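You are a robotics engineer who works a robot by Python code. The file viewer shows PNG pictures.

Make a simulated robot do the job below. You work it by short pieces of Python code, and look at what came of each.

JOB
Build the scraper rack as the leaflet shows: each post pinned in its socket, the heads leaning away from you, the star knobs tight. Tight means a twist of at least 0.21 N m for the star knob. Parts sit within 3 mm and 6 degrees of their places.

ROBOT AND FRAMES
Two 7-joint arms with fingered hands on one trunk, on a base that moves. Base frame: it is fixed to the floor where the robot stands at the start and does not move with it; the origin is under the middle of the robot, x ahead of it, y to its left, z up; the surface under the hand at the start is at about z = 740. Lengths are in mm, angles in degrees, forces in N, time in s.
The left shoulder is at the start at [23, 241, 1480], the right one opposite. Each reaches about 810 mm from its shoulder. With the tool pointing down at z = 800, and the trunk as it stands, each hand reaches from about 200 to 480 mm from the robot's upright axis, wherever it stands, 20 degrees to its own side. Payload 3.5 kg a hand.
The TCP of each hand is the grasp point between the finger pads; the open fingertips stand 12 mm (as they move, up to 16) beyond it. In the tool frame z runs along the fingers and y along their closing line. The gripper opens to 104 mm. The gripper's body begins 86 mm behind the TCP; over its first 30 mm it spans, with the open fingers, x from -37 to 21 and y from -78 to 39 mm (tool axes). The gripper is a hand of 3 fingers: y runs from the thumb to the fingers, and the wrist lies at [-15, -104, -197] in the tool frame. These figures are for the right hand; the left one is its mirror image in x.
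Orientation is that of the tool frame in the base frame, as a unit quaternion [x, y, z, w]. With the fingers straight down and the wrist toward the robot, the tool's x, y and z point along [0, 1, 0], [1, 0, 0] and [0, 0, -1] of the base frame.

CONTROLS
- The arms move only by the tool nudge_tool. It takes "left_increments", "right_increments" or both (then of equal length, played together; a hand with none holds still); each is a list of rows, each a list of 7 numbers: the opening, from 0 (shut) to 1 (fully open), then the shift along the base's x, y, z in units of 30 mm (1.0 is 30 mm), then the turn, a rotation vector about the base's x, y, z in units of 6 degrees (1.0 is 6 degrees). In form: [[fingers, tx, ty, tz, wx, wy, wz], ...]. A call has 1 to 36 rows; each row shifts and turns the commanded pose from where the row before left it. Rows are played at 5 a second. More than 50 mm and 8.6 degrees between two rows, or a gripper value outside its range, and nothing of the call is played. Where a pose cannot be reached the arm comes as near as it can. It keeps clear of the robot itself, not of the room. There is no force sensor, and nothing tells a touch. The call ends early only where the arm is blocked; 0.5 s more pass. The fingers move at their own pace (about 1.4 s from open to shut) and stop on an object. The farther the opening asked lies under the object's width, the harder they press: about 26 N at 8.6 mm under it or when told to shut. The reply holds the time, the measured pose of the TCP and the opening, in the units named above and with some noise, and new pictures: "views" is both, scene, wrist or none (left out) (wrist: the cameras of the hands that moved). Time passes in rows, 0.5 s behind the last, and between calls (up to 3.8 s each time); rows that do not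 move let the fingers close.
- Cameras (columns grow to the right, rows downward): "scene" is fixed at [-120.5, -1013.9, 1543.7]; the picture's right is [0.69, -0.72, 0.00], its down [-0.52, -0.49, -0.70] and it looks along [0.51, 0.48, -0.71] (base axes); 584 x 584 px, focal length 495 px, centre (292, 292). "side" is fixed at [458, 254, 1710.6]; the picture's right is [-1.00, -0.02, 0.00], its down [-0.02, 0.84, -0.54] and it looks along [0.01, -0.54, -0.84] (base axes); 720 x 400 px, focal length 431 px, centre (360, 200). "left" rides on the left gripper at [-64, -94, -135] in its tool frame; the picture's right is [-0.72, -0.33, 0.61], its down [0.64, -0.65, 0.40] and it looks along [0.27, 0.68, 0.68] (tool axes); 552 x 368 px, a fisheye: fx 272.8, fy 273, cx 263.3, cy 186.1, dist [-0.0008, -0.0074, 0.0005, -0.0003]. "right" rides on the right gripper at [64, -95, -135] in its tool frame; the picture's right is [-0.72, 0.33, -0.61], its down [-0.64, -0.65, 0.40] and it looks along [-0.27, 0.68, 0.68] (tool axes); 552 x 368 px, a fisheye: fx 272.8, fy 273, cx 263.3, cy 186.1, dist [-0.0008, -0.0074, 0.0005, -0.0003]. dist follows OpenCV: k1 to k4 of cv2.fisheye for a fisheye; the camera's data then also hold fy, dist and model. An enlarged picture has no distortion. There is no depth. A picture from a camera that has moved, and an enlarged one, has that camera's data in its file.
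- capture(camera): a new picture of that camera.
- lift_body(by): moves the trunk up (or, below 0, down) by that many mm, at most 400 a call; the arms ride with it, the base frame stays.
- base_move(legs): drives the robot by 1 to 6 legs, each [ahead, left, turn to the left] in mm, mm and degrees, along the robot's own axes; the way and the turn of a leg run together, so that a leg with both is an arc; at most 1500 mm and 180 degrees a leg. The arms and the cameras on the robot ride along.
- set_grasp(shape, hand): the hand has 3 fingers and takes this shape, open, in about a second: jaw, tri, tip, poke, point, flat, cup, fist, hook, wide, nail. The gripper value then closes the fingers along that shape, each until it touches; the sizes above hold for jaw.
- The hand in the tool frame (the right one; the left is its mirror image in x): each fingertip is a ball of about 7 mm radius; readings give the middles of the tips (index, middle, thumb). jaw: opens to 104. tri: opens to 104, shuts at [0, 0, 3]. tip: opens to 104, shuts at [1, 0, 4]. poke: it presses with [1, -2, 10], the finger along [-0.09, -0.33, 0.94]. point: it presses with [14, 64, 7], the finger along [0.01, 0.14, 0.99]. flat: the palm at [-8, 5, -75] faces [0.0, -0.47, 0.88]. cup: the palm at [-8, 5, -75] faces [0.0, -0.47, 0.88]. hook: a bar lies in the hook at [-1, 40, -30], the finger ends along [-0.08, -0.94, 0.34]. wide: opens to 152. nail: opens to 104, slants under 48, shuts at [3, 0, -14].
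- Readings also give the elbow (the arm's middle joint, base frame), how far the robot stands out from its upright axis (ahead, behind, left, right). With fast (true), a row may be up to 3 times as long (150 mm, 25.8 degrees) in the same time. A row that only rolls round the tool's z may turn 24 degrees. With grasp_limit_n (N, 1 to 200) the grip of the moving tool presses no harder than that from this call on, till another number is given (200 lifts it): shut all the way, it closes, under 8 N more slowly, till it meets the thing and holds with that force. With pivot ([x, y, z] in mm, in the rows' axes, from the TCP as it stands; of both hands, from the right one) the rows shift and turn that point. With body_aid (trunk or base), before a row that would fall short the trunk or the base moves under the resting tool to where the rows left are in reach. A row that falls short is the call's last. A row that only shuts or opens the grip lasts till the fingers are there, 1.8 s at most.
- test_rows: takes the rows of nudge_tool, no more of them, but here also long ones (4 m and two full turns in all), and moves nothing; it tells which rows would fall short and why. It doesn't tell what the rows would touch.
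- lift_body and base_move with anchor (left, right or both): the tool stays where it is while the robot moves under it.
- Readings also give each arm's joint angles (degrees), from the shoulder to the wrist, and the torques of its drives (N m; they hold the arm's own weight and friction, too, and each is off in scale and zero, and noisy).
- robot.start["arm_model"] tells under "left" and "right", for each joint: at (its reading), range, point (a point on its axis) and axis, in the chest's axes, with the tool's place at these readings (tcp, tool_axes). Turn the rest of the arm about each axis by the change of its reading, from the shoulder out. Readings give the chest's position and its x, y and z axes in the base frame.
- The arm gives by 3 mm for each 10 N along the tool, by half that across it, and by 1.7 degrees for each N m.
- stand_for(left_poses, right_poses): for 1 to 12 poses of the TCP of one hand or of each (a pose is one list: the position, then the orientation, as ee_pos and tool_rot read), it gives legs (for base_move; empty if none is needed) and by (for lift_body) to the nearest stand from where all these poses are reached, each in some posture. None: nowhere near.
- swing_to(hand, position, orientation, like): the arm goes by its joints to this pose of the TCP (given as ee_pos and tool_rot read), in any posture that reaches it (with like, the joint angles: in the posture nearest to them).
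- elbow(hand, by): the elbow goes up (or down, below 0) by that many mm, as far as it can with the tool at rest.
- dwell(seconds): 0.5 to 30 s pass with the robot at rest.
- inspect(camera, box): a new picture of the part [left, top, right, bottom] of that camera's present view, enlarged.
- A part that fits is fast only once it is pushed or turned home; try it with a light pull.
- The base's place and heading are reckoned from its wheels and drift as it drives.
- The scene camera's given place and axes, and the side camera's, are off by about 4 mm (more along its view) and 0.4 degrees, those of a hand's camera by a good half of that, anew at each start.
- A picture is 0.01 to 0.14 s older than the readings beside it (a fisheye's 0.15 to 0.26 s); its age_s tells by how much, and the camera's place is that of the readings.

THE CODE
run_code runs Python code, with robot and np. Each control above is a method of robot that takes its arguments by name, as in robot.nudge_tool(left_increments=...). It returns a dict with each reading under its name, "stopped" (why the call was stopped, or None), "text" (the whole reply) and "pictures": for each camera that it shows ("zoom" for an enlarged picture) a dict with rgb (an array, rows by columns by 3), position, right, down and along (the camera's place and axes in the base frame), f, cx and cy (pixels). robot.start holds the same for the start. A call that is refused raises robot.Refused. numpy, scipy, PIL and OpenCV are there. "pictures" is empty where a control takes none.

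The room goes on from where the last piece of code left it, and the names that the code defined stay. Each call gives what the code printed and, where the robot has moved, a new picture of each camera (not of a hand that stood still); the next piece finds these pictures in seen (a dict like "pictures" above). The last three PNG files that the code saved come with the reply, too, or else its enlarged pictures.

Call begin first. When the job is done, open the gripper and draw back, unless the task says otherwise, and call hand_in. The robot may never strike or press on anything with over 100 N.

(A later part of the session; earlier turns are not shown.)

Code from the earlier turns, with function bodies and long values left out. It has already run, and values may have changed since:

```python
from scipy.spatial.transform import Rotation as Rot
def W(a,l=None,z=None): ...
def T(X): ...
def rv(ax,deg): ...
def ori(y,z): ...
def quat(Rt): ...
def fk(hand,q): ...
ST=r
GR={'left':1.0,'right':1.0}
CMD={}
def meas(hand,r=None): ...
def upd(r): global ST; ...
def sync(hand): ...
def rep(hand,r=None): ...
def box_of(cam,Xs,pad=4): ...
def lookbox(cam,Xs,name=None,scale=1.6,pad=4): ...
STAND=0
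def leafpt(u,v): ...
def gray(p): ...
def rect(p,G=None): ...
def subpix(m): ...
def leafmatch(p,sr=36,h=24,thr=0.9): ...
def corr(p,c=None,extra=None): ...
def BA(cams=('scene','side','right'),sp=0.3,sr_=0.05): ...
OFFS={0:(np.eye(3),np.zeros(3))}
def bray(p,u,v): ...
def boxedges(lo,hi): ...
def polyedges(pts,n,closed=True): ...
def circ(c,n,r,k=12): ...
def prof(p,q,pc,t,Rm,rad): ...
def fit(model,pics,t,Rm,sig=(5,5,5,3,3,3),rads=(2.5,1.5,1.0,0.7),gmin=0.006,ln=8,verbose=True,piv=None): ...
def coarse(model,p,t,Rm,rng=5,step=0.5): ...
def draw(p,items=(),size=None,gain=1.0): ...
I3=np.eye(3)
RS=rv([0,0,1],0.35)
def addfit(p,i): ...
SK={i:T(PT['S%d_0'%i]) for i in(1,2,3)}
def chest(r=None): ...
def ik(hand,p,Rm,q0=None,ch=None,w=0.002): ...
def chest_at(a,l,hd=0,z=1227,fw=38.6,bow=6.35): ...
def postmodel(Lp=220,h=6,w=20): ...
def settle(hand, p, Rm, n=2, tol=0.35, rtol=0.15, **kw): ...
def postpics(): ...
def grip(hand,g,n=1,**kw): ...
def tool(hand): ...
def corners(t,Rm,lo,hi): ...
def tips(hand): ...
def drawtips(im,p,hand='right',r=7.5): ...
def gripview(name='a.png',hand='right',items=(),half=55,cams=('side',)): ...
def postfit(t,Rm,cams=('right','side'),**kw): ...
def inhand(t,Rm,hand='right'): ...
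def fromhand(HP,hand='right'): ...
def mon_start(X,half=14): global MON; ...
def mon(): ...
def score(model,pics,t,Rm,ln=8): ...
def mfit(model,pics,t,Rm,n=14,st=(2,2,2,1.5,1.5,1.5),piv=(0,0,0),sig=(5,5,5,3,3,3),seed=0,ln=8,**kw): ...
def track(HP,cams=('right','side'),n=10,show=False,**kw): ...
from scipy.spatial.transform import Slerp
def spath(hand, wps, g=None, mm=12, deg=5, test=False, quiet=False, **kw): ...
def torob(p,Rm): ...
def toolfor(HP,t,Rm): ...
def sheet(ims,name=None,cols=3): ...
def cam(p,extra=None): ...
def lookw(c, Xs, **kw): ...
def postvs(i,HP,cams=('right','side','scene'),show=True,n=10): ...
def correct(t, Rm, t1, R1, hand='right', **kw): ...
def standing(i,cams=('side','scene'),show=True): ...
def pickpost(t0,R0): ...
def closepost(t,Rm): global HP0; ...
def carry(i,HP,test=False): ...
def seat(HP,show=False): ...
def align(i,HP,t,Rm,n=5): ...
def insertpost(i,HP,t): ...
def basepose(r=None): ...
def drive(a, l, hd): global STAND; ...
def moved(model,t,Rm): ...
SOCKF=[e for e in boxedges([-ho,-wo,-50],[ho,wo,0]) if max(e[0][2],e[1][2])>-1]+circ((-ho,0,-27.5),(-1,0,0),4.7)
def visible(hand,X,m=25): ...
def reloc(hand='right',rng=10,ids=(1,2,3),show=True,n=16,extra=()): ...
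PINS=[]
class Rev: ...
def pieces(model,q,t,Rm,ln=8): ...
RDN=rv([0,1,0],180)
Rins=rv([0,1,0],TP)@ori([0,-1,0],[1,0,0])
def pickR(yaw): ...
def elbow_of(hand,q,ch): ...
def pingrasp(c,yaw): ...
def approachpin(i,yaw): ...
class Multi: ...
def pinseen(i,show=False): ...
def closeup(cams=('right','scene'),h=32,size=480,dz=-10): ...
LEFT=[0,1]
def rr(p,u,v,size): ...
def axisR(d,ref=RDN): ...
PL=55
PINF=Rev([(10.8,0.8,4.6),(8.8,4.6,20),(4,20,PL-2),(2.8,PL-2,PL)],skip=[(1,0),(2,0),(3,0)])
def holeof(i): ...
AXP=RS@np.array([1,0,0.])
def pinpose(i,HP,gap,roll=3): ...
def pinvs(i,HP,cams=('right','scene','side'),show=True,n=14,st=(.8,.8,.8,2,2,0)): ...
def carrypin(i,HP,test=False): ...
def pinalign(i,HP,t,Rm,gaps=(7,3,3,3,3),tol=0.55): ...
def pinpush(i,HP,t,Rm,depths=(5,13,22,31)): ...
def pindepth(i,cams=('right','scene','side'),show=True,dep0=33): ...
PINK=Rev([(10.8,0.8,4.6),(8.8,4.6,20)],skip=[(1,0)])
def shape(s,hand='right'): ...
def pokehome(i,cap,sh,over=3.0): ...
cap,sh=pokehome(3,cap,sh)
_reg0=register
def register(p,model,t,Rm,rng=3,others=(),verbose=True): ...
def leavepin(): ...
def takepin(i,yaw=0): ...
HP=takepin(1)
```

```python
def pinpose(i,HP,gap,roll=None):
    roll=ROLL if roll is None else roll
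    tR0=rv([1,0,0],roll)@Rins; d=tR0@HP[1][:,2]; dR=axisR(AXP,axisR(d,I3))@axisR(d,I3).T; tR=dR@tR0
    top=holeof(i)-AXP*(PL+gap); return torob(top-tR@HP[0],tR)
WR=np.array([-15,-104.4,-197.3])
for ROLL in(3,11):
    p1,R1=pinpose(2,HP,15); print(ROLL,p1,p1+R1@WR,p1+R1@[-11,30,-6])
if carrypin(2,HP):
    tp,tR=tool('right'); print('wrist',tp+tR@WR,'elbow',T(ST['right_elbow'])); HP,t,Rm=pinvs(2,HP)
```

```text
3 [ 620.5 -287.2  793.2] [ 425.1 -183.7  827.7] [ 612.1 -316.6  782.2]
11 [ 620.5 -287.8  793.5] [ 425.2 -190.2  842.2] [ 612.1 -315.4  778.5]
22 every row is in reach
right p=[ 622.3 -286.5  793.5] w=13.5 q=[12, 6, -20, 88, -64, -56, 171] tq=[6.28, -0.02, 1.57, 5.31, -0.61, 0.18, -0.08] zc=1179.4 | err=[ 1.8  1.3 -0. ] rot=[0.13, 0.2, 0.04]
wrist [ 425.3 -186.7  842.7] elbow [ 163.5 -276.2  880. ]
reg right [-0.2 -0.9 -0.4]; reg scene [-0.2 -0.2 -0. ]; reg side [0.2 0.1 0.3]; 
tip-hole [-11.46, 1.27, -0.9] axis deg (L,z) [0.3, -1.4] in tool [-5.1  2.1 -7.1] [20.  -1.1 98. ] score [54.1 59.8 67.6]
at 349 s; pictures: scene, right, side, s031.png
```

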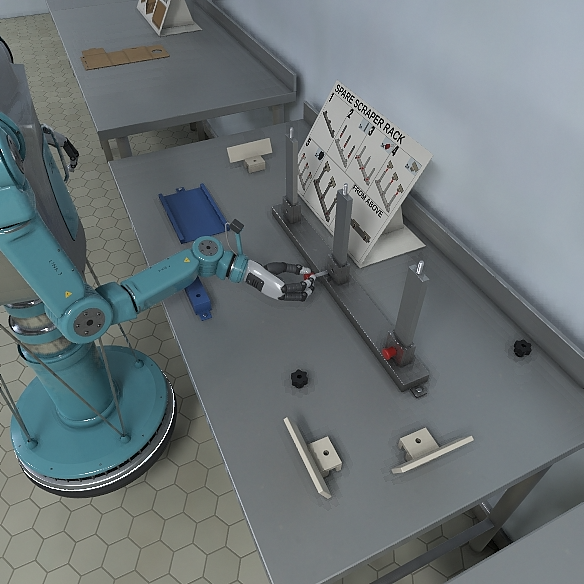

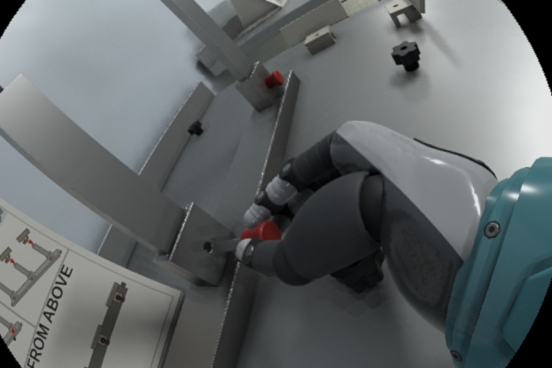

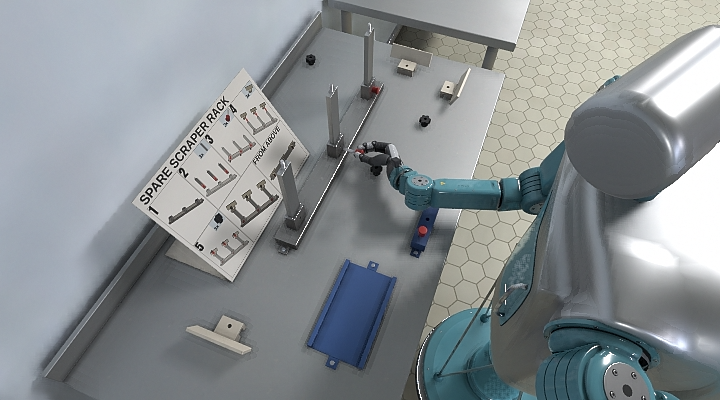

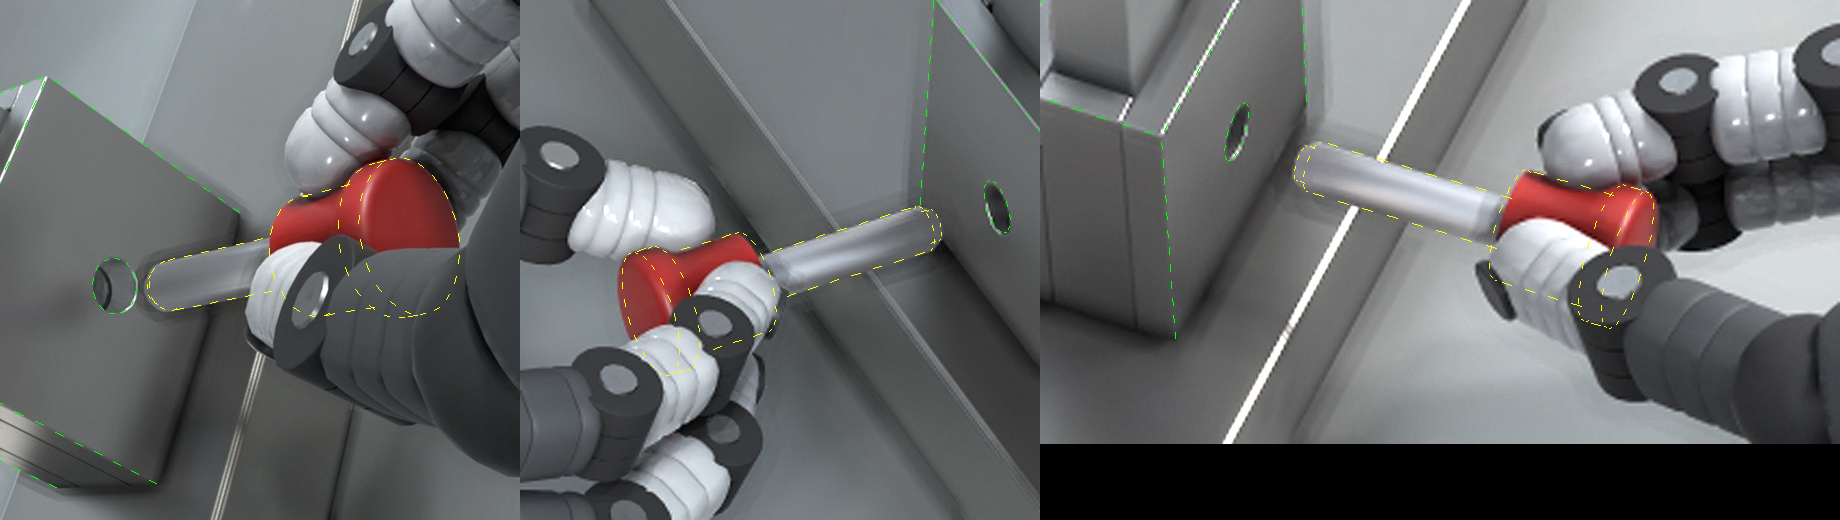

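```python
correct(t,Rm,t,rv(Rm[:,2],-5)@Rm,mm=4,deg=2); upd(robot.dwell(seconds=0.5)); HP,t,Rm=pinvs(2,HP,show=False)
HP,t,Rm,e=pinalign(2,HP,t,Rm); rep('right')
if np.hypot(e[1],e[2])<0.8: HP,t,Rm=pinpush(2,HP,t,Rm,depths=(5,13,22,30))
HP,t,Rm=pinvs(2,HP)
```

```text
right p=[ 621.  -285.9  793.2] w=13.9 q=[12, 6, -21, 85, -69, -57, 172] tq=[6.03, 0.81, 1.55, 5.02, -0.72, 0.09, -0.03] zc=1179.4 | err=[ 0.5  1.5 -0.1] rot=[-0.01, 0.08, -0.11]
reg right [-0.7 -1.6  1.5]; reg scene [-0.2 -0.3 -0. ]; reg side [0.2 0.  0.3]; 
tip-hole [-12.87, 0.77, -3.19] axis deg (L,z) [-0.1, -4.2] in tool [-6.1  1.7 -6.5] [14.8 -0.  98.9] score [52.5 60.  63.5]
reg right [ 0.1 -0.2  0.9]; reg scene [-0.2 -0.1 -0.1]; reg side [0.2 0.1 0.3]; 
tip-hole [-10.04, 1.33, -2.48] axis deg (L,z) [1.5, -2.5] in tool [-4.3  2.8 -9.1] [13.9 -2.7 99. ] score [54.4 60.4 65.7]
reg right [ 0.2 -0.2  0.9]; reg scene [-0.3 -0.2 -0.1]; reg side [0.2 0.  0.3]; 
tip-hole [-9.92, 1.5, -1.97] axis deg (L,z) [1.9, -2.1] in tool [-4.1  3.  -9.1] [14.4 -3.5 98.9] score [53.2 60.7 65.3]
reg right [ 0.2 -0.2  0.9]; reg scene [-0.3 -0.1 -0.1]; reg side [0.2 0.  0.3]; 
tip-hole [-9.52, 1.51, -2.05] axis deg (L,z) [1.8, -2.3] in tool [-4.1  2.9 -8.7] [14.2 -3.2 98.9] score [54.  59.7 67.1]
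reg right [ 0.1 -0.1  1. ]; reg scene [-0.2 -0.3 -0. ]; reg side [0.2 0.  0.3]; 
tip-hole [-9.88, 1.57, -1.94] axis deg (L,z) [2.1, -2.0] in tool [-4.3  3.2 -8.9] [14.7 -3.9 98.8] score [53.6 60.2 64.5]
reg right [ 0.2 -0.1  0.9]; reg scene [-0.2 -0.3 -0. ]; reg side [0.2 0.  0.3]; 
tip-hole [-9.69, 1.95, -2.26] axis deg (L,z) [2.4, -2.6] in tool [-4.   3.1 -8.7] [13.6 -4.4 99. ] score [54.3 59.1 67.2]
right p=[ 625.  -287.2  791. ] w=13.6 q=[10, -5, -7, 83, -83, -44, 173] tq=[6.05, -0.88, 0.23, 5.26, -0.57, 0.11, -0.03] zc=1179.7 | err=[-28.1   1.4  -3.4] rot=[0.14, 11.05, 7.01]
reg right [ 0.2 -0.1  0.9]; reg scene [-0.2 -0.3 -0. ]; reg side [0.2 0.  0.3]; 
tip-hole [-9.8, 1.96, -2.19] axis deg (L,z) [2.4, -2.3] in tool [-4.2  3.1 -8.8] [14.  -4.3 98.9] score [54.4 60.1 66.5]
at 359 s; pictures: scene, right, side, s032.png
```

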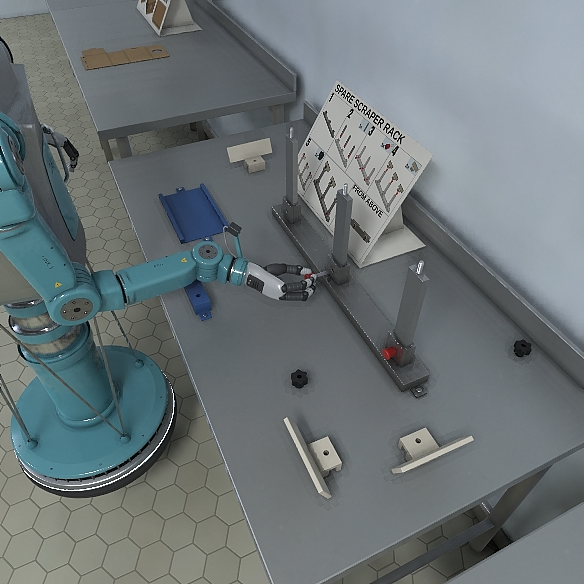

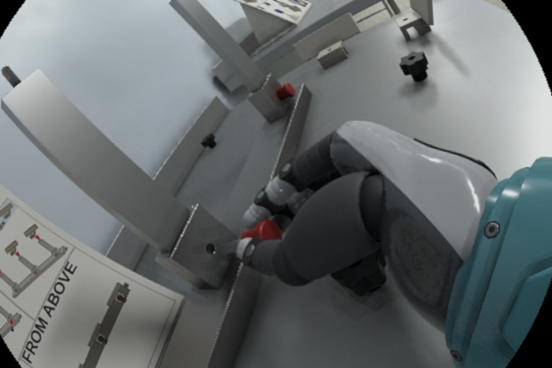

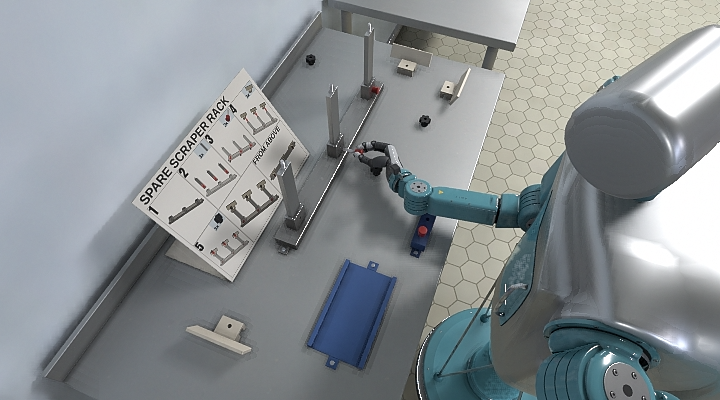

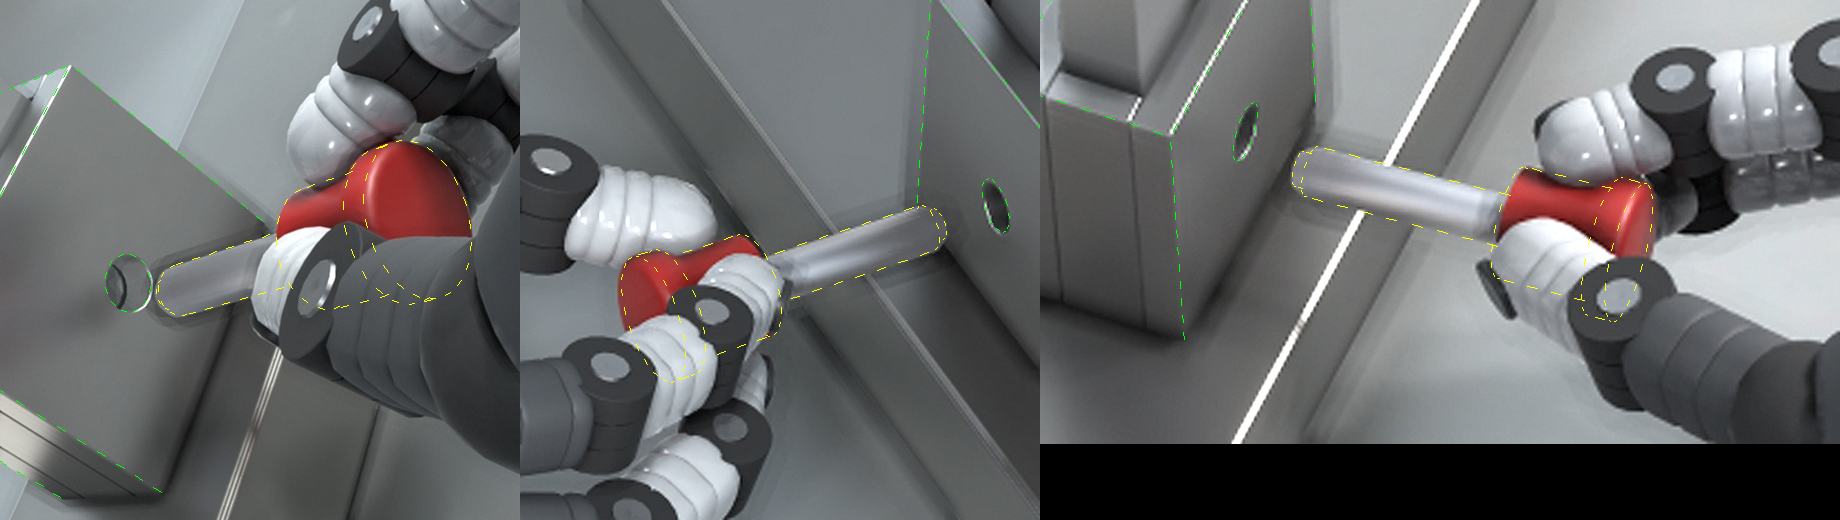

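```python
pm,Rr=meas('right')
spath('right',[(pm+[-10,0,40],Rr)],mm=6,deg=2); upd(robot.dwell(seconds=0.5)); rep('right'); sync('right')
ROLL=11
for i in (2,1):
  for Lb in (-14,100,200,300):
    ch=chest_at(50,Lb,0,z=1180,fw=52,bow=8.5); p1,R1=pinpose(i,HP,0)
    for q0 in ([15,5,-10,80,-60,-50,160],[15,15,-10,80,110,50,-15]):
        q,e=ik('right',p1,R1,q0=q0,ch=ch,w=0.01)
        if e<2: print(i,Lb,np.round(q),elbow_of('right',q,ch))
```

```text
right p=[ 586.3 -285.5  830.8] w=13.5 q=[4, 9, -17, 108, -48, -59, 144] tq=[4.36, 1.51, 1.99, 5.43, -0.5, 0.42, -0.08] zc=1179.4 | err=[-28.7   1.7  -0.2] rot=[0.3, 11.27, 7.2]
right p=[ 586.1 -285.5  830.8] w=13.5 q=[4, 9, -17, 108, -48, -59, 143] tq=[4.59, 0.78, 1.75, 5.15, -0.62, 0.44, -0.05] zc=1179.5 | err=[-28.9   1.6  -0.2] rot=[0.3, 11.27, 7.2]
2 -14 [ 16.   7. -23.  81. 112.  59.   2.] [ 184.8 -278.4  881.6]
2 100 [ 13.  -4.  12.  82. -73. -27. 167.] [ 171.3 -128.   878.4]
2 100 [ 12.  12.  -8.  82. 116.  44.  -2.] [ 168.1 -201.8  884. ]
2 200 [ 22.  -6.  39.  75. -31.  -7. 113.] [215.6 -27.6 889.2]
2 200 [ 13.  18.   3.  75. 121.  30.  -3.] [ 173.3 -136.1  894.2]
2 300 [ 25.  12.  36.  60.  -9.  -4. 103.] [226.9 -18.1 903.7]
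2 300 [ 19.  26.   8.  60. 117.  17.   6.] [197.4 -78.1 917.9]
1 -14 [ 39. -21. -54.  36. 116.  84.  23.] [ 274.  -126.9  948.2]
1 100 [ 24.  -4. -40.  67. 110.  75.   9.] [ 225.  -102.6  894.7]
1 200 [ 17.   5. -27.  79. 111.  63.   3.] [191.1 -52.3 882.3]
1 300 [ 11.  -4.   4.  83. -76. -35. 172.] [164.6  78.1 877.7]
1 300 [ 12.  10. -14.  83. 115.  50.  -0.] [170.2  11.4 881.8]
at 362 s; pictures: scene, right, side
```

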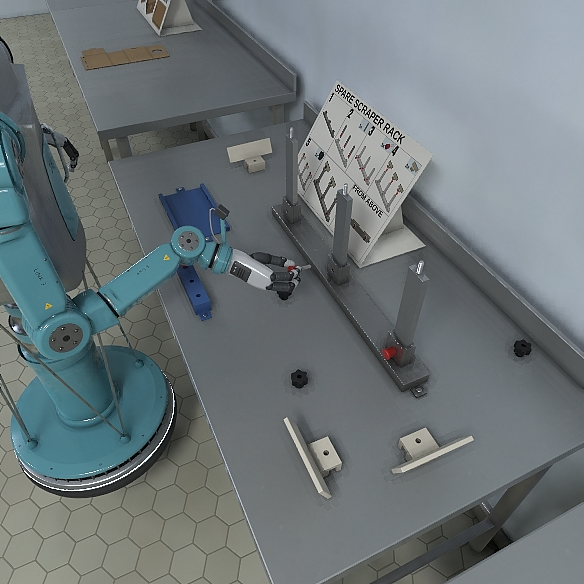

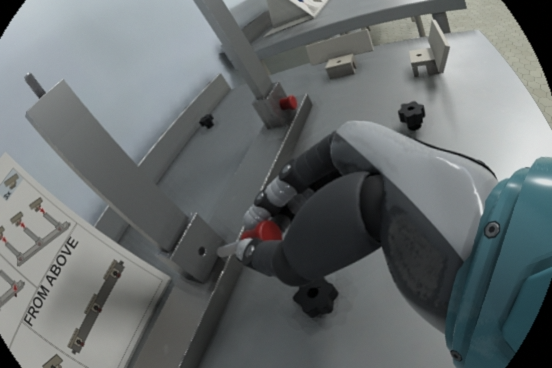

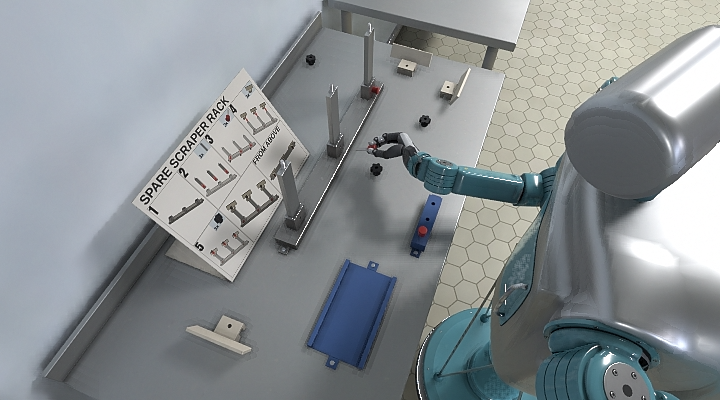

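```python
_sp0=spath
def spath(hand,wps,**kw):
    r=_sp0(hand,wps,**kw)
    if not kw.get('test'):
        pm,Rr=meas(hand); e=np.linalg.norm(pm-CMD[hand][0]); a=np.degrees(Rot.from_matrix(Rr@CMD[hand][1].T).magnitude())
        if e>8 or a>2.0:
            rep(hand); raise RuntimeError('hand is not following: %.1f mm %.1f deg'%(e,a))
    return r
def fkb(hand,q):
    cp,cR=chest(); t,R_,pts,_=fk(hand,q); return cp+cR@t,cR@R_,pts@cR.T+cp
qs=[5,22,12,112,-40,-14,135]
p_,R_,pts=fkb('right',qs); print(p_,R_[:,2]*100,R_[:,1]*100,pts[3],pts[5])
qf=qs[:4]+[qs[4]+180,-qs[5],qs[6]-180]
for s in np.linspace(0,1,5): print(fkb('right',np.array(qs)*(1-s)+np.array(qf)*s)[0])
spath('right',[([560,-330,880],None),(p_,R_)],test=True)
```

```text
[ 614.4 -418.5 1035.5] [94.  33.7  5.2] [ 29.9 -88.7  35.2] [ 132.3 -372.1  897.9] [ 400.3 -397.3  974.5]
[ 614.4 -418.5 1035.5]
[ 615.3 -378.4 1033.3]
[ 606.3 -369.1 1057.1]
[ 604.3 -394.7 1066.3]
[ 614.4 -418.5 1035.7]
8 every row is in reach
at 362 s; pictures: scene, side
```

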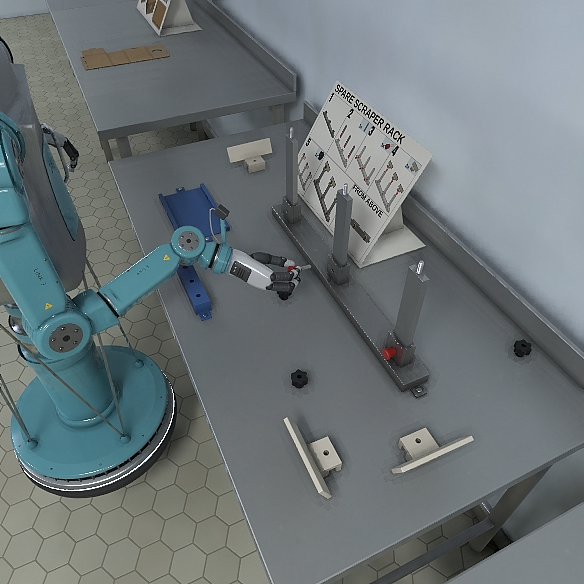

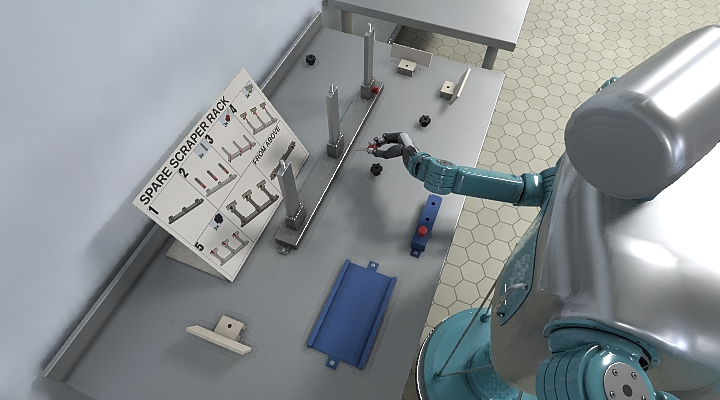

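```python
qs=[-6,22,12,116,-40,-14,135]; p_,R_,pts=fkb('right',qs); print(p_)
spath('right',[([560,-330,880],None),(p_,R_)],mm=16,deg=5)
def flip(hand='right'):
    q=list(ST[hand+'_joint angles']); s=1 if q[4]<0 else -1; qf=q[:4]+[q[4]+180*s,-q[5],q[6]-180*np.sign(q[6])]
    print([np.round(fkb(hand,np.array(q)*(1-u)+np.array(qf)*u)[0]).tolist() for u in np.linspace(0,1,5)])
    upd(robot.swing_to(hand=hand,position=list(ST[hand+'_ee_pos']),orientation=list(ST[hand+'_tool_rot']),like=[float(x) for x in qf])); sync(hand); rep(hand)
flip()
p1,R1=pinpose(2,HP,18)
spath('right',[([580,-330,880],R1),(p1+[-15,0,40],R1),(p1,R1),(p1+[52,0,0],R1)],test=True)
```

```text
[ 575.9 -403.6  975.8]
right p=[ 575.2 -404.8  974.3] w=13.3 q=[-6, 26, 10, 116, -49, -17, 146] tq=[3.81, 5.85, 4.0, 5.07, -0.24, 0.21, -0.03] zc=1179.0 | err=[-0.7 -1.3 -1.5] rot=[-0.26, 0.3, -0.1]
[[577.0, -404.0, 973.0], [577.0, -358.0, 961.0], [570.0, -341.0, 987.0], [570.0, -369.0, 1004.0], [577.0, -404.0, 973.0]]
Traceback (most recent call last):
  File "code76", line 8, in <module>
    flip()
    ~~~~^^
  File "code76", line 7, in flip
    upd(robot.swing_to(hand=hand,position=list(ST[hand+'_ee_pos']),orientation=list(ST[hand+'_tool_rot']),like=[float(x) for x in qf])); sync(hand); rep(hand)
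        ~~~~~~~~~~~~~~^^^^^^^^^^^^^^^^^^^^^^^^^^^^^^^^^^^^^^^^^^^^^^^^^^^^^^^^^^^^^^^^^^^^^^^^^^^^^^^^^^^^^^^^^^^^^^^^^^^^^^^^^^^^^^^^
Refused: it found no way there; nothing moved
at 365 s; pictures: scene, right, side
```

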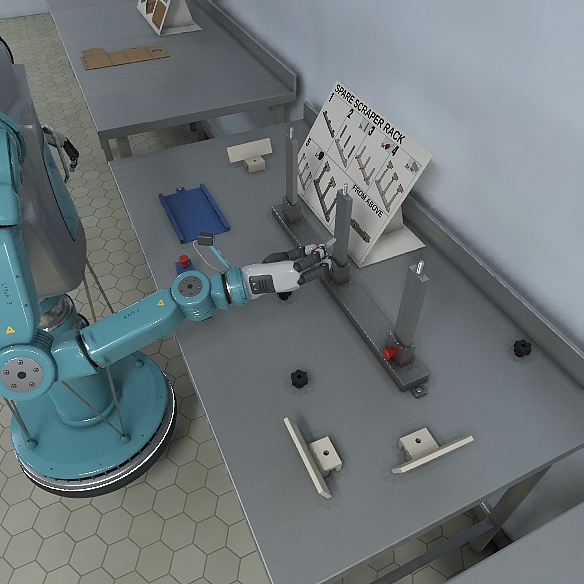

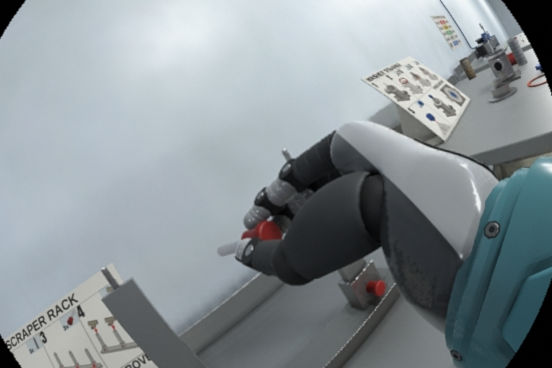

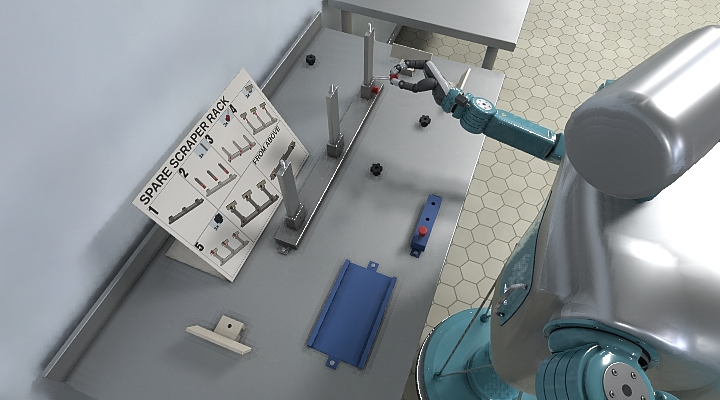

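```python
q=np.array(ST['right_joint angles'])
def swing(hand,qf,dry=False):
    q=np.array(ST[hand+'_joint angles']); qf=np.array(qf,float); p_,R_,_=fkb(hand,qf)
    print([np.round(fkb(hand,q*(1-u)+qf*u)[0]).tolist() for u in np.linspace(0,1,5)])
    if dry: return
    try:
        upd(robot.swing_to(hand=hand,position=[float(x) for x in W(p_)],orientation=[float(x) for x in quat(R_)],like=[float(x) for x in qf]))
    except robot.Refused as e: print('refused',e); return False
    sync(hand); rep(hand); return True
for qf in ([-4,22,4,112,115,28,-18],[-4,22,0,110,110,38,-12]):
    if swing('right',qf): break
```

```text
[[577.0, -404.0, 973.0], [578.0, -345.0, 962.0], [571.0, -327.0, 993.0], [573.0, -365.0, 1005.0], [582.0, -413.0, 951.0]]
refused it found no way there; nothing moved
[[577.0, -404.0, 973.0], [576.0, -334.0, 963.0], [567.0, -317.0, 997.0], [568.0, -366.0, 1004.0], [574.0, -425.0, 931.0]]
refused it found no way there; nothing moved
at 365 s; pictures: scene, side
```

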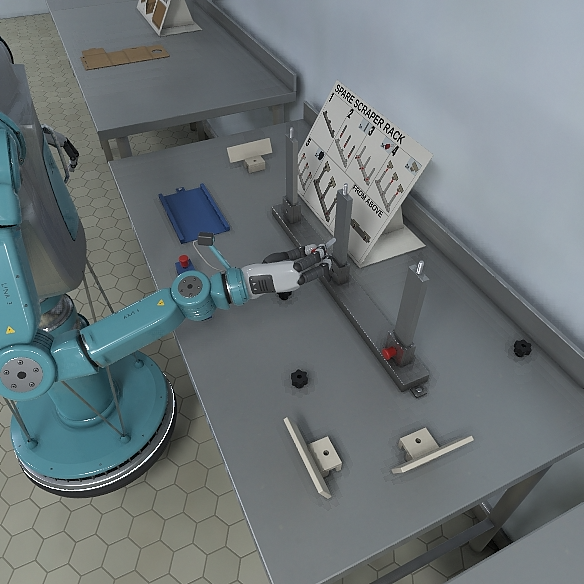

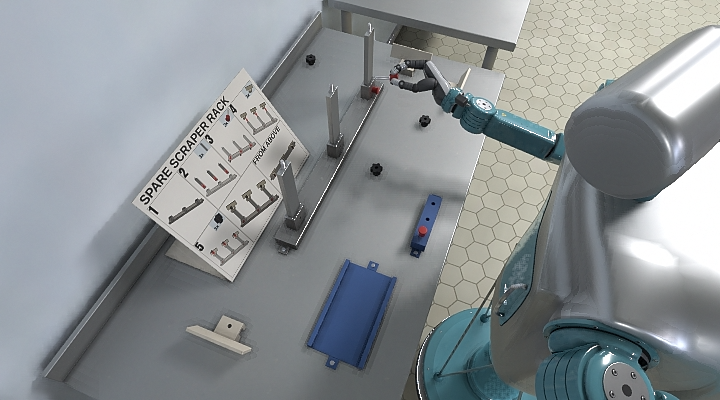

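```python
def jpath(hand,qfs,n=8,dry=False,**kw):
    q=np.array(ST[hand+'_joint angles'],float); p0,R0,_=fkb(hand,q); pc,Rc=CMD[hand]; dp=pc-p0; dR=Rc@R0.T; wps=[]
    for qf in qfs:
        qf=np.array(qf,float)
        for u in np.linspace(0,1,n+1)[1:]:
            p_,R_,_=fkb(hand,q*(1-u)+qf*u); wps.append((p_+dp,dR@R_))
        q=qf
    print([np.round(w[0]).tolist() for w in wps[::max(1,n//2)]],np.round(wps[-1][0]))
    if dry: return spath(hand,wps,test=True)
    return spath(hand,wps,**kw)
q=np.array(ST['right_joint angles']); q1=q.copy(); q1[5]=16
if jpath('right',[q1],n=4,dry=True): jpath('right',[q1],n=6,mm=20,deg=6)
```

```text
[[575.0, -373.0, 983.0], [559.0, -312.0, 996.0]] [ 545. -284. 1000.]
8 every row is in reach
[[575.0, -383.0, 981.0], [563.0, -322.0, 994.0]] [ 545. -284. 1000.]
right p=[ 544.3 -284.4  998.8] w=13.3 q=[-6, 24, 10, 115, -51, 17, 147] tq=[3.83, 5.29, 4.11, 4.83, 0.4, 0.21, -0.05] zc=1182.0 | err=[-0.3 -0.4 -1. ] rot=[-0.17, -0.02, -0.13]
at 367 s; pictures: scene, right, side
```

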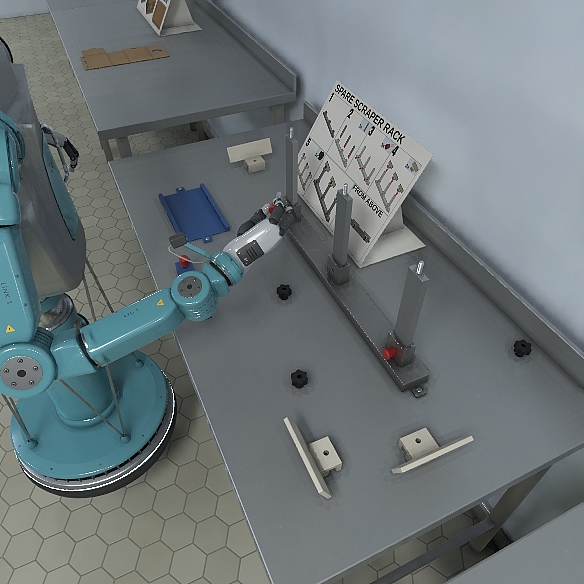

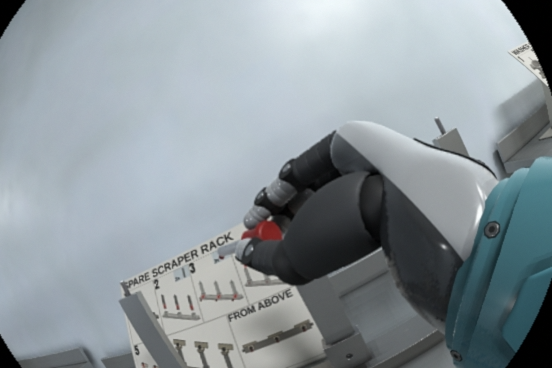

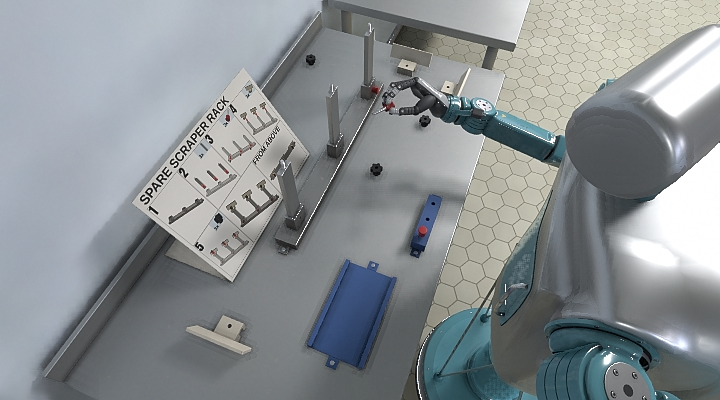

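```python
q=np.array(ST['right_joint angles']); q1=q.copy(); q1[4:]=[30,22,66]; q2=q.copy(); q2[4:]=[112,26,-17]
if jpath('right',[q1,q2],n=6,dry=True): jpath('right',[q1,q2],n=8,mm=12,deg=4)
p1,R1=pinpose(2,HP,18)
wps=[([580,-330,880],R1),(p1+[-10,0,40],R1),(p1,R1)]
ok=spath('right',wps+[(p1+[52,0,0],R1)],test=True)
```

```text
[[541.0, -287.0, 1015.0], [535.0, -316.0, 1054.0], [540.0, -372.0, 1067.0], [554.0, -427.0, 1037.0]] [ 565. -446.  996.]
12 every row is in reach
[[542.0, -286.0, 1011.0], [535.0, -313.0, 1052.0], [539.0, -367.0, 1068.0], [553.0, -423.0, 1041.0]] [ 565. -446.  996.]
right p=[ 563.3 -448.   994.6] w=13.4 q=[-1, 6, 22, 115, -43, -9, 126] tq=[4.23, 4.03, 2.35, 5.3, -0.14, 0.65, -0.07] zc=1180.3 | err=[-1.5 -2.  -1.3] rot=[-0.2, -0.13, -0.23]
11 right hand would fall short: row 9, 10, 11 (row 9: the arm would meet the robot's body; short by 19.0 mm and 0.0 degrees; another posture of the arm reaches the last pose; with body_aid the robot looks for a place from which the rows are in reach)
at 372 s; pictures: scene, right, side
```

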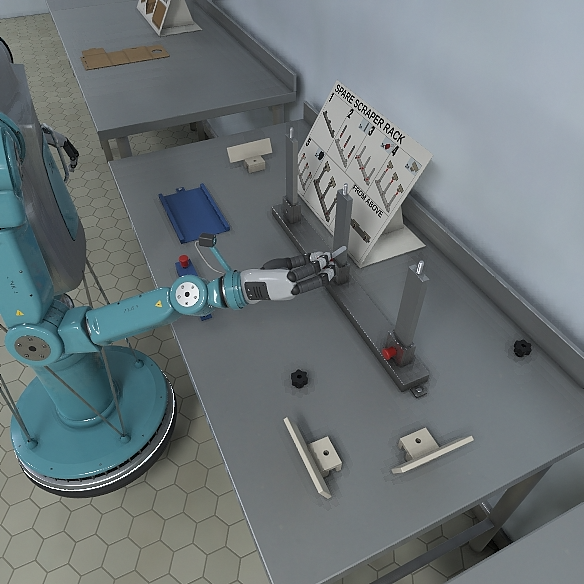

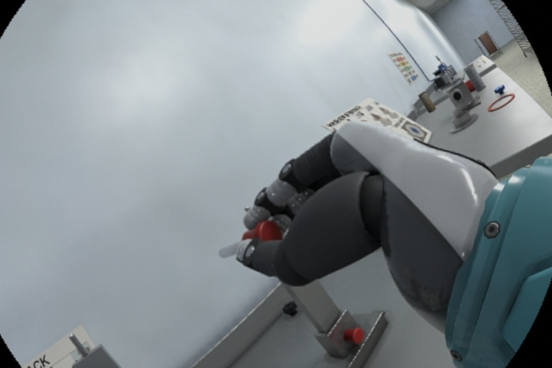

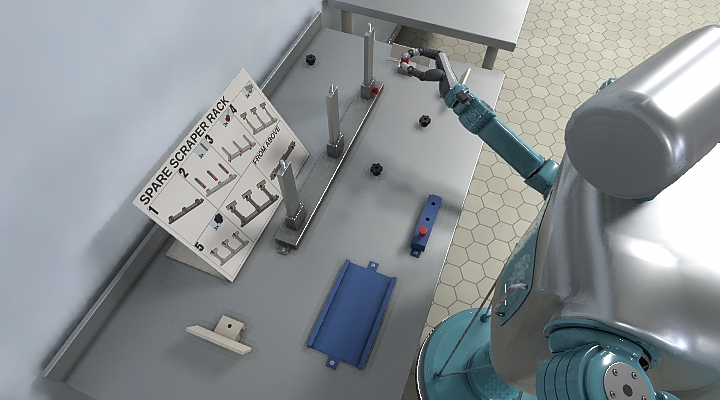

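```python
q=np.array(ST['right_joint angles']); q1=q.copy(); q1[5]=50
if jpath('right',[q1],n=4,dry=True): jpath('right',[q1],n=8,mm=20,deg=6)
for tgt in ([10,55,75],[60,55,30],[110,52,-10]):
    q=np.array(ST['right_joint angles'])
    if q[5]<15: print('branch lost'); break
    q1=np.array([-4,22,8,112]+tgt,float)
    if jpath('right',[q1],n=4,dry=True): jpath('right',[q1],n=8,mm=20,deg=6)
    else: break
```

```text
[[563.0, -397.0, 1026.0], [520.0, -299.0, 1065.0]] [ 482. -257. 1071.]
8 every row is in reach
[[565.0, -422.0, 1012.0], [535.0, -323.0, 1058.0]] [ 482. -257. 1071.]
right p=[ 482.4 -256.4 1069.7] w=12.8 q=[-4, 16, 16, 115, -30, 44, 114] tq=[3.65, 4.85, 2.47, 4.55, 0.61, 0.31, 0.05] zc=1180.5 | err=[ 0.   0.3 -1.5] rot=[-0.02, -0.12, -0.04]
[[472.0, -259.0, 1085.0], [457.0, -280.0, 1109.0]] [ 454. -297. 1117.]
4 every row is in reach
[[477.0, -257.0, 1078.0], [460.0, -273.0, 1103.0]] [ 454. -297. 1117.]
right p=[ 453.2 -296.6 1115.4] w=12.8 q=[-1, 10, 16, 112, -7, 55, 91] tq=[3.73, 3.6, 1.87, 4.76, 0.37, 0.19, 0.03] zc=1180.3 | err=[-0.4  0.3 -1.9] rot=[0.08, -0.23, -0.12]
[[450.0, -333.0, 1132.0], [464.0, -414.0, 1127.0]] [ 481. -451. 1105.]
8 every row is in reach
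[[451.0, -314.0, 1126.0], [458.0, -394.0, 1133.0]] [ 481. -451. 1105.]
right p=[ 481.  -451.6 1103.2] w=12.8 q=[-1, 10, 17, 112, 44, 44, 41] tq=[3.99, 4.97, 2.42, 4.83, -0.32, 0.43, 0.0] zc=1181.7 | err=[-0.4 -0.5 -1.9] rot=[-0.17, 0.16, -0.09]
[[487.0, -479.0, 1089.0], [512.0, -520.0, 1024.0]] [ 527. -525.  978.]
8 every row is in reach
[[483.0, -466.0, 1098.0], [505.0, -513.0, 1044.0]] [ 527. -525.  978.]
right p=[ 527.2 -526.1  976.1] w=12.8 q=[-2, 13, 15, 112, 107, 42, -15] tq=[4.04, 5.53, 2.81, 5.45, -0.46, -0.09, -0.08] zc=1181.2 | err=[ 0.6 -0.8 -1.8] rot=[-0.28, 0.16, -0.2]
at 383 s; pictures: scene, right, side
```

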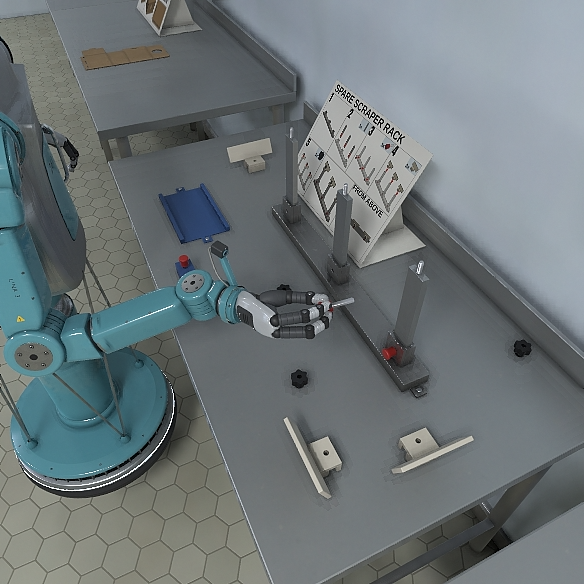

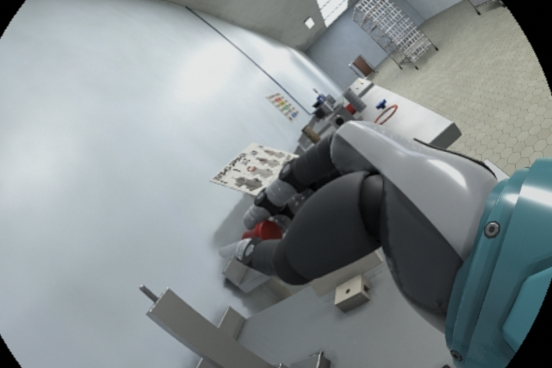

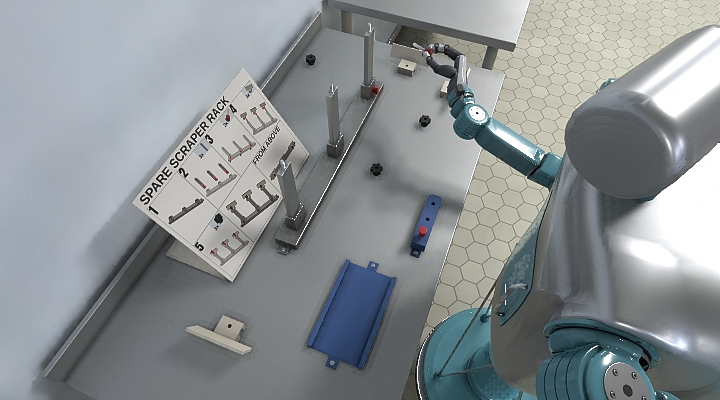

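```python
ROLL=13
p1,R1=pinpose(2,HP,18)
wps=[([570,-380,890],R1),(p1+[-5,0,28],R1)]
assert spath('right',wps+[(p1,R1),(p1+[52,0,0],R1)],test=True)
spath('right',wps,mm=16,deg=5); upd(robot.dwell(seconds=0.5))
HP,t,Rm=pinvs(2,HP,n=24,st=(1,1,1,4,4,0))
p1,R1=pinpose(2,HP,12); print(p1,p1+R1@WR,p1+R1@[-11,30,-6],p1+R1@[-28,10,-70])
```

```text
12 every row is in reach
right p=[ 612.2 -288.2  819.2] w=12.8 q=[13, 12, -28, 92, 119, 66, -2] tq=[6.64, 0.71, 2.25, 4.73, -0.84, -0.16, -0.01] zc=1181.3 | err=[ 0.4 -0.3 -1.3] rot=[-0.16, 0.11, 0.1]
reg right [-0.6 -1.6 -0.3]; reg scene [-0.2 -0.2 -0.1]; reg side [0.2 0.1 0.3]; 
tip-hole [-22.2, 0.34, 23.25] axis deg (L,z) [1.0, -3.2] in tool [-4.5  1.6 -7.8] [ 8.4 -4.6 99.5] score [52.2 59.7 65.1]
[ 621.6 -289.4  793.1] [ 428.  -180.9  821.2] [ 613.5 -315.9  776. ] [ 549.1 -291.3  770.1]
at 388 s; pictures: scene, right, side, s033.png
```

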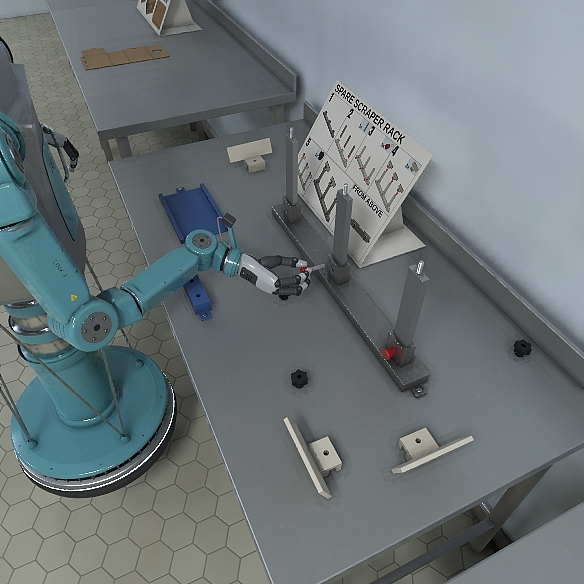

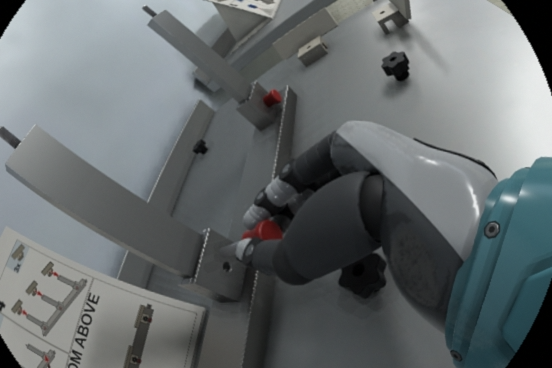

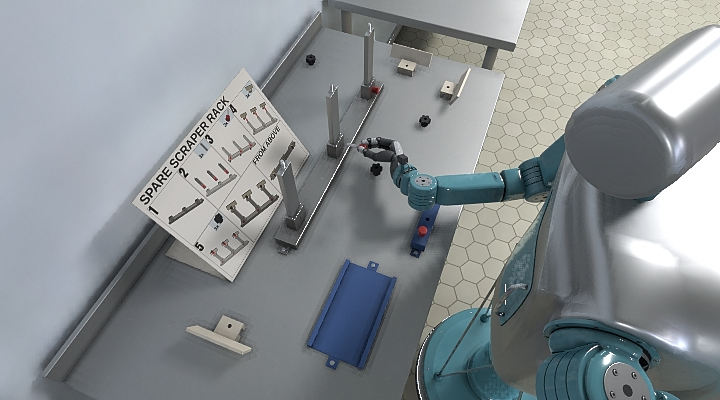

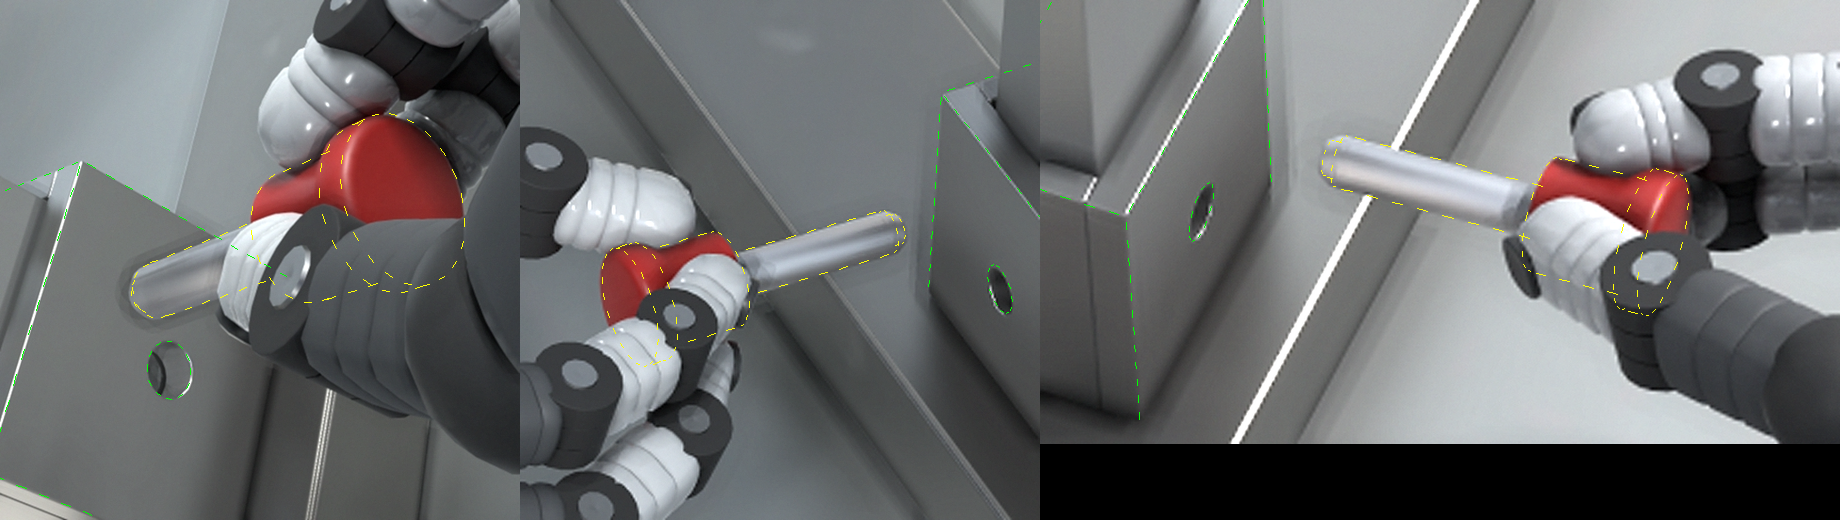

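```python
def pinalign(i,HP,t,Rm,gaps=(7,3,3,3,3),tol=0.55,pitch=0):
    AX=rv([0,1,0],pitch)@AXP
    for k,gap in enumerate(gaps):
        ang=np.degrees(np.arccos(min(1,Rm[:,2]@AX))); R1=axisR(AX,Rm) if ang>1.3 else Rm
        t1=holeof(i)-AXP*gap-R1[:,2]*PL
        correct(t,Rm,t1,R1,mm=5,deg=2,quiet=True); upd(robot.dwell(seconds=0.5)); HP,t,Rm=pinvs(i,HP,show=False,n=8)
        e=t+Rm[:,2]*PL-holeof(i)
        if k>0 and np.hypot(e[1],e[2])<tol: break
    return HP,t,Rm,e
HP,t,Rm,e=pinalign(2,HP,t,Rm,gaps=(9,3,3,3,3),pitch=2.5,tol=0.65); rep('right')
if np.hypot(e[1],e[2])<0.9: HP,t,Rm=pinpush(2,HP,t,Rm,depths=(5,13,22,30))
HP,t,Rm=pinvs(2,HP)
```

```text
reg right [ 0.2 -1.2 -0.3]; reg scene [-0.2 -0.2 -0. ]; reg side [0.2 0.  0.3]; 
tip-hole [-9.03, -0.51, -0.42] axis deg (L,z) [0.9, -3.4] in tool [-4.9  2.4 -7.6] [ 8.2 -4.4 99.6] score [52.4 54.3 69. ]
reg right [-0.  -1.   0.9]; reg scene [-0.2 -0.3 -0.1]; reg side [0.2 0.1 0.2]; 
tip-hole [-2.96, -0.06, -0.48] axis deg (L,z) [1.1, -3.5] in tool [-6.8  1.8 -7.4] [ 8.1 -4.6 99.6] score [51.6 57.  65.6]
right p=[ 631.  -289.6  796.9] w=12.8 q=[18, 12, -31, 83, 119, 65, 4] tq=[6.89, 0.82, 2.47, 4.9, -0.78, 0.04, -0.05] zc=1181.6 | err=[-0.1 -1.8 -0.8] rot=[-0.17, 0.2, 0.09]
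right p=[ 638.1 -288.4  795.7] w=12.4 q=[19, 12, -31, 81, 119, 64, 5] tq=[7.5, 0.62, 2.34, 4.59, -0.78, 0.0, -0.06] zc=1181.6 | err=[-0.9 -0.7 -2. ] rot=[-0.17, 0.2, 0.09]
reg right [-0.4 -0.7  1.1]; reg scene [-0.1 -0.   0.1]; reg side [0.2 0.1 0.2]; 
tip-hole [3.89, 0.55, -0.73] axis deg (L,z) [0.9, -3.7] in tool [-5.8  2.4 -7.6] [ 7.8 -4.2 99.6] score [44.4 49.2 54.4]
right p=[ 647.6 -288.9  796.7] w=12.4 q=[20, 11, -31, 79, 119, 63, 5] tq=[7.61, 0.36, 2.52, 4.62, -0.72, 0.0, -0.06] zc=1181.6 | err=[-0.5 -1.2 -1. ] rot=[-0.16, 0.11, 0.1]
reg right [-0.3 -1.3  0.7]; reg scene [-0.1 -0.   0.1]; reg side [0.2 0.1 0.3]; 
tip-hole [12.78, -0.01, -1.15] axis deg (L,z) [0.3, -4.4] in tool [-6.4  1.5 -8. ] [ 6.9 -3.1 99.7] score [37.5 44.7 48.7]
right p=[ 656.3 -289.2  795.8] w=14.0 q=[22, 11, -30, 77, 119, 63, 5] tq=[9.09, 0.37, 2.27, 4.99, -0.94, -0.14, -0.03] zc=1181.6 | err=[-1.1 -1.6 -1.9] rot=[-0.1, 0.22, 0.01]
reg right [-0.5  0.1 -0. ]; reg scene [-0.   0.   0.1]; reg side [0.2 0.1 0.2]; 
tip-hole [22.25, 0.33, -1.23] axis deg (L,z) [1.3, -3.6] in tool [-5.2  3.1 -7.3] [ 7.7 -4.9 99.6] score [35.9 39.8 46.2]
right p=[ 665.3 -287.3  795.5] w=12.3 q=[23, 10, -30, 75, 119, 62, 6] tq=[9.64, 0.85, 2.89, 5.65, -1.11, -0.02, -0.01] zc=1181.6 | err=[ 0.2  0.3 -2.2] rot=[-0.16, 0.11, 0.1]
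reg right [0.6 0.  0.9]; reg scene [-0.  -0.1  0.1]; reg side [0.3 0.1 0.2]; 
tip-hole [29.88, 0.33, -2.6] axis deg (L,z) [1.4, -5.2] in tool [-5.1  4.7 -9.5] [ 5.  -4.5 99.8] score [30.3 35.9 41.3]
reg right [0.4 0.1 1. ]; reg scene [ 0.  -0.1  0.1]; reg side [0.3 0.1 0.2]; 
tip-hole [29.97, 4.39, -1.04] axis deg (L,z) [7.4, -2.5] in tool [-5.8  6.7 -8.6] [  7.1 -15.8  98.5] score [32.4 37.  44.4]
at 400 s; pictures: scene, right, side, s034.png
```

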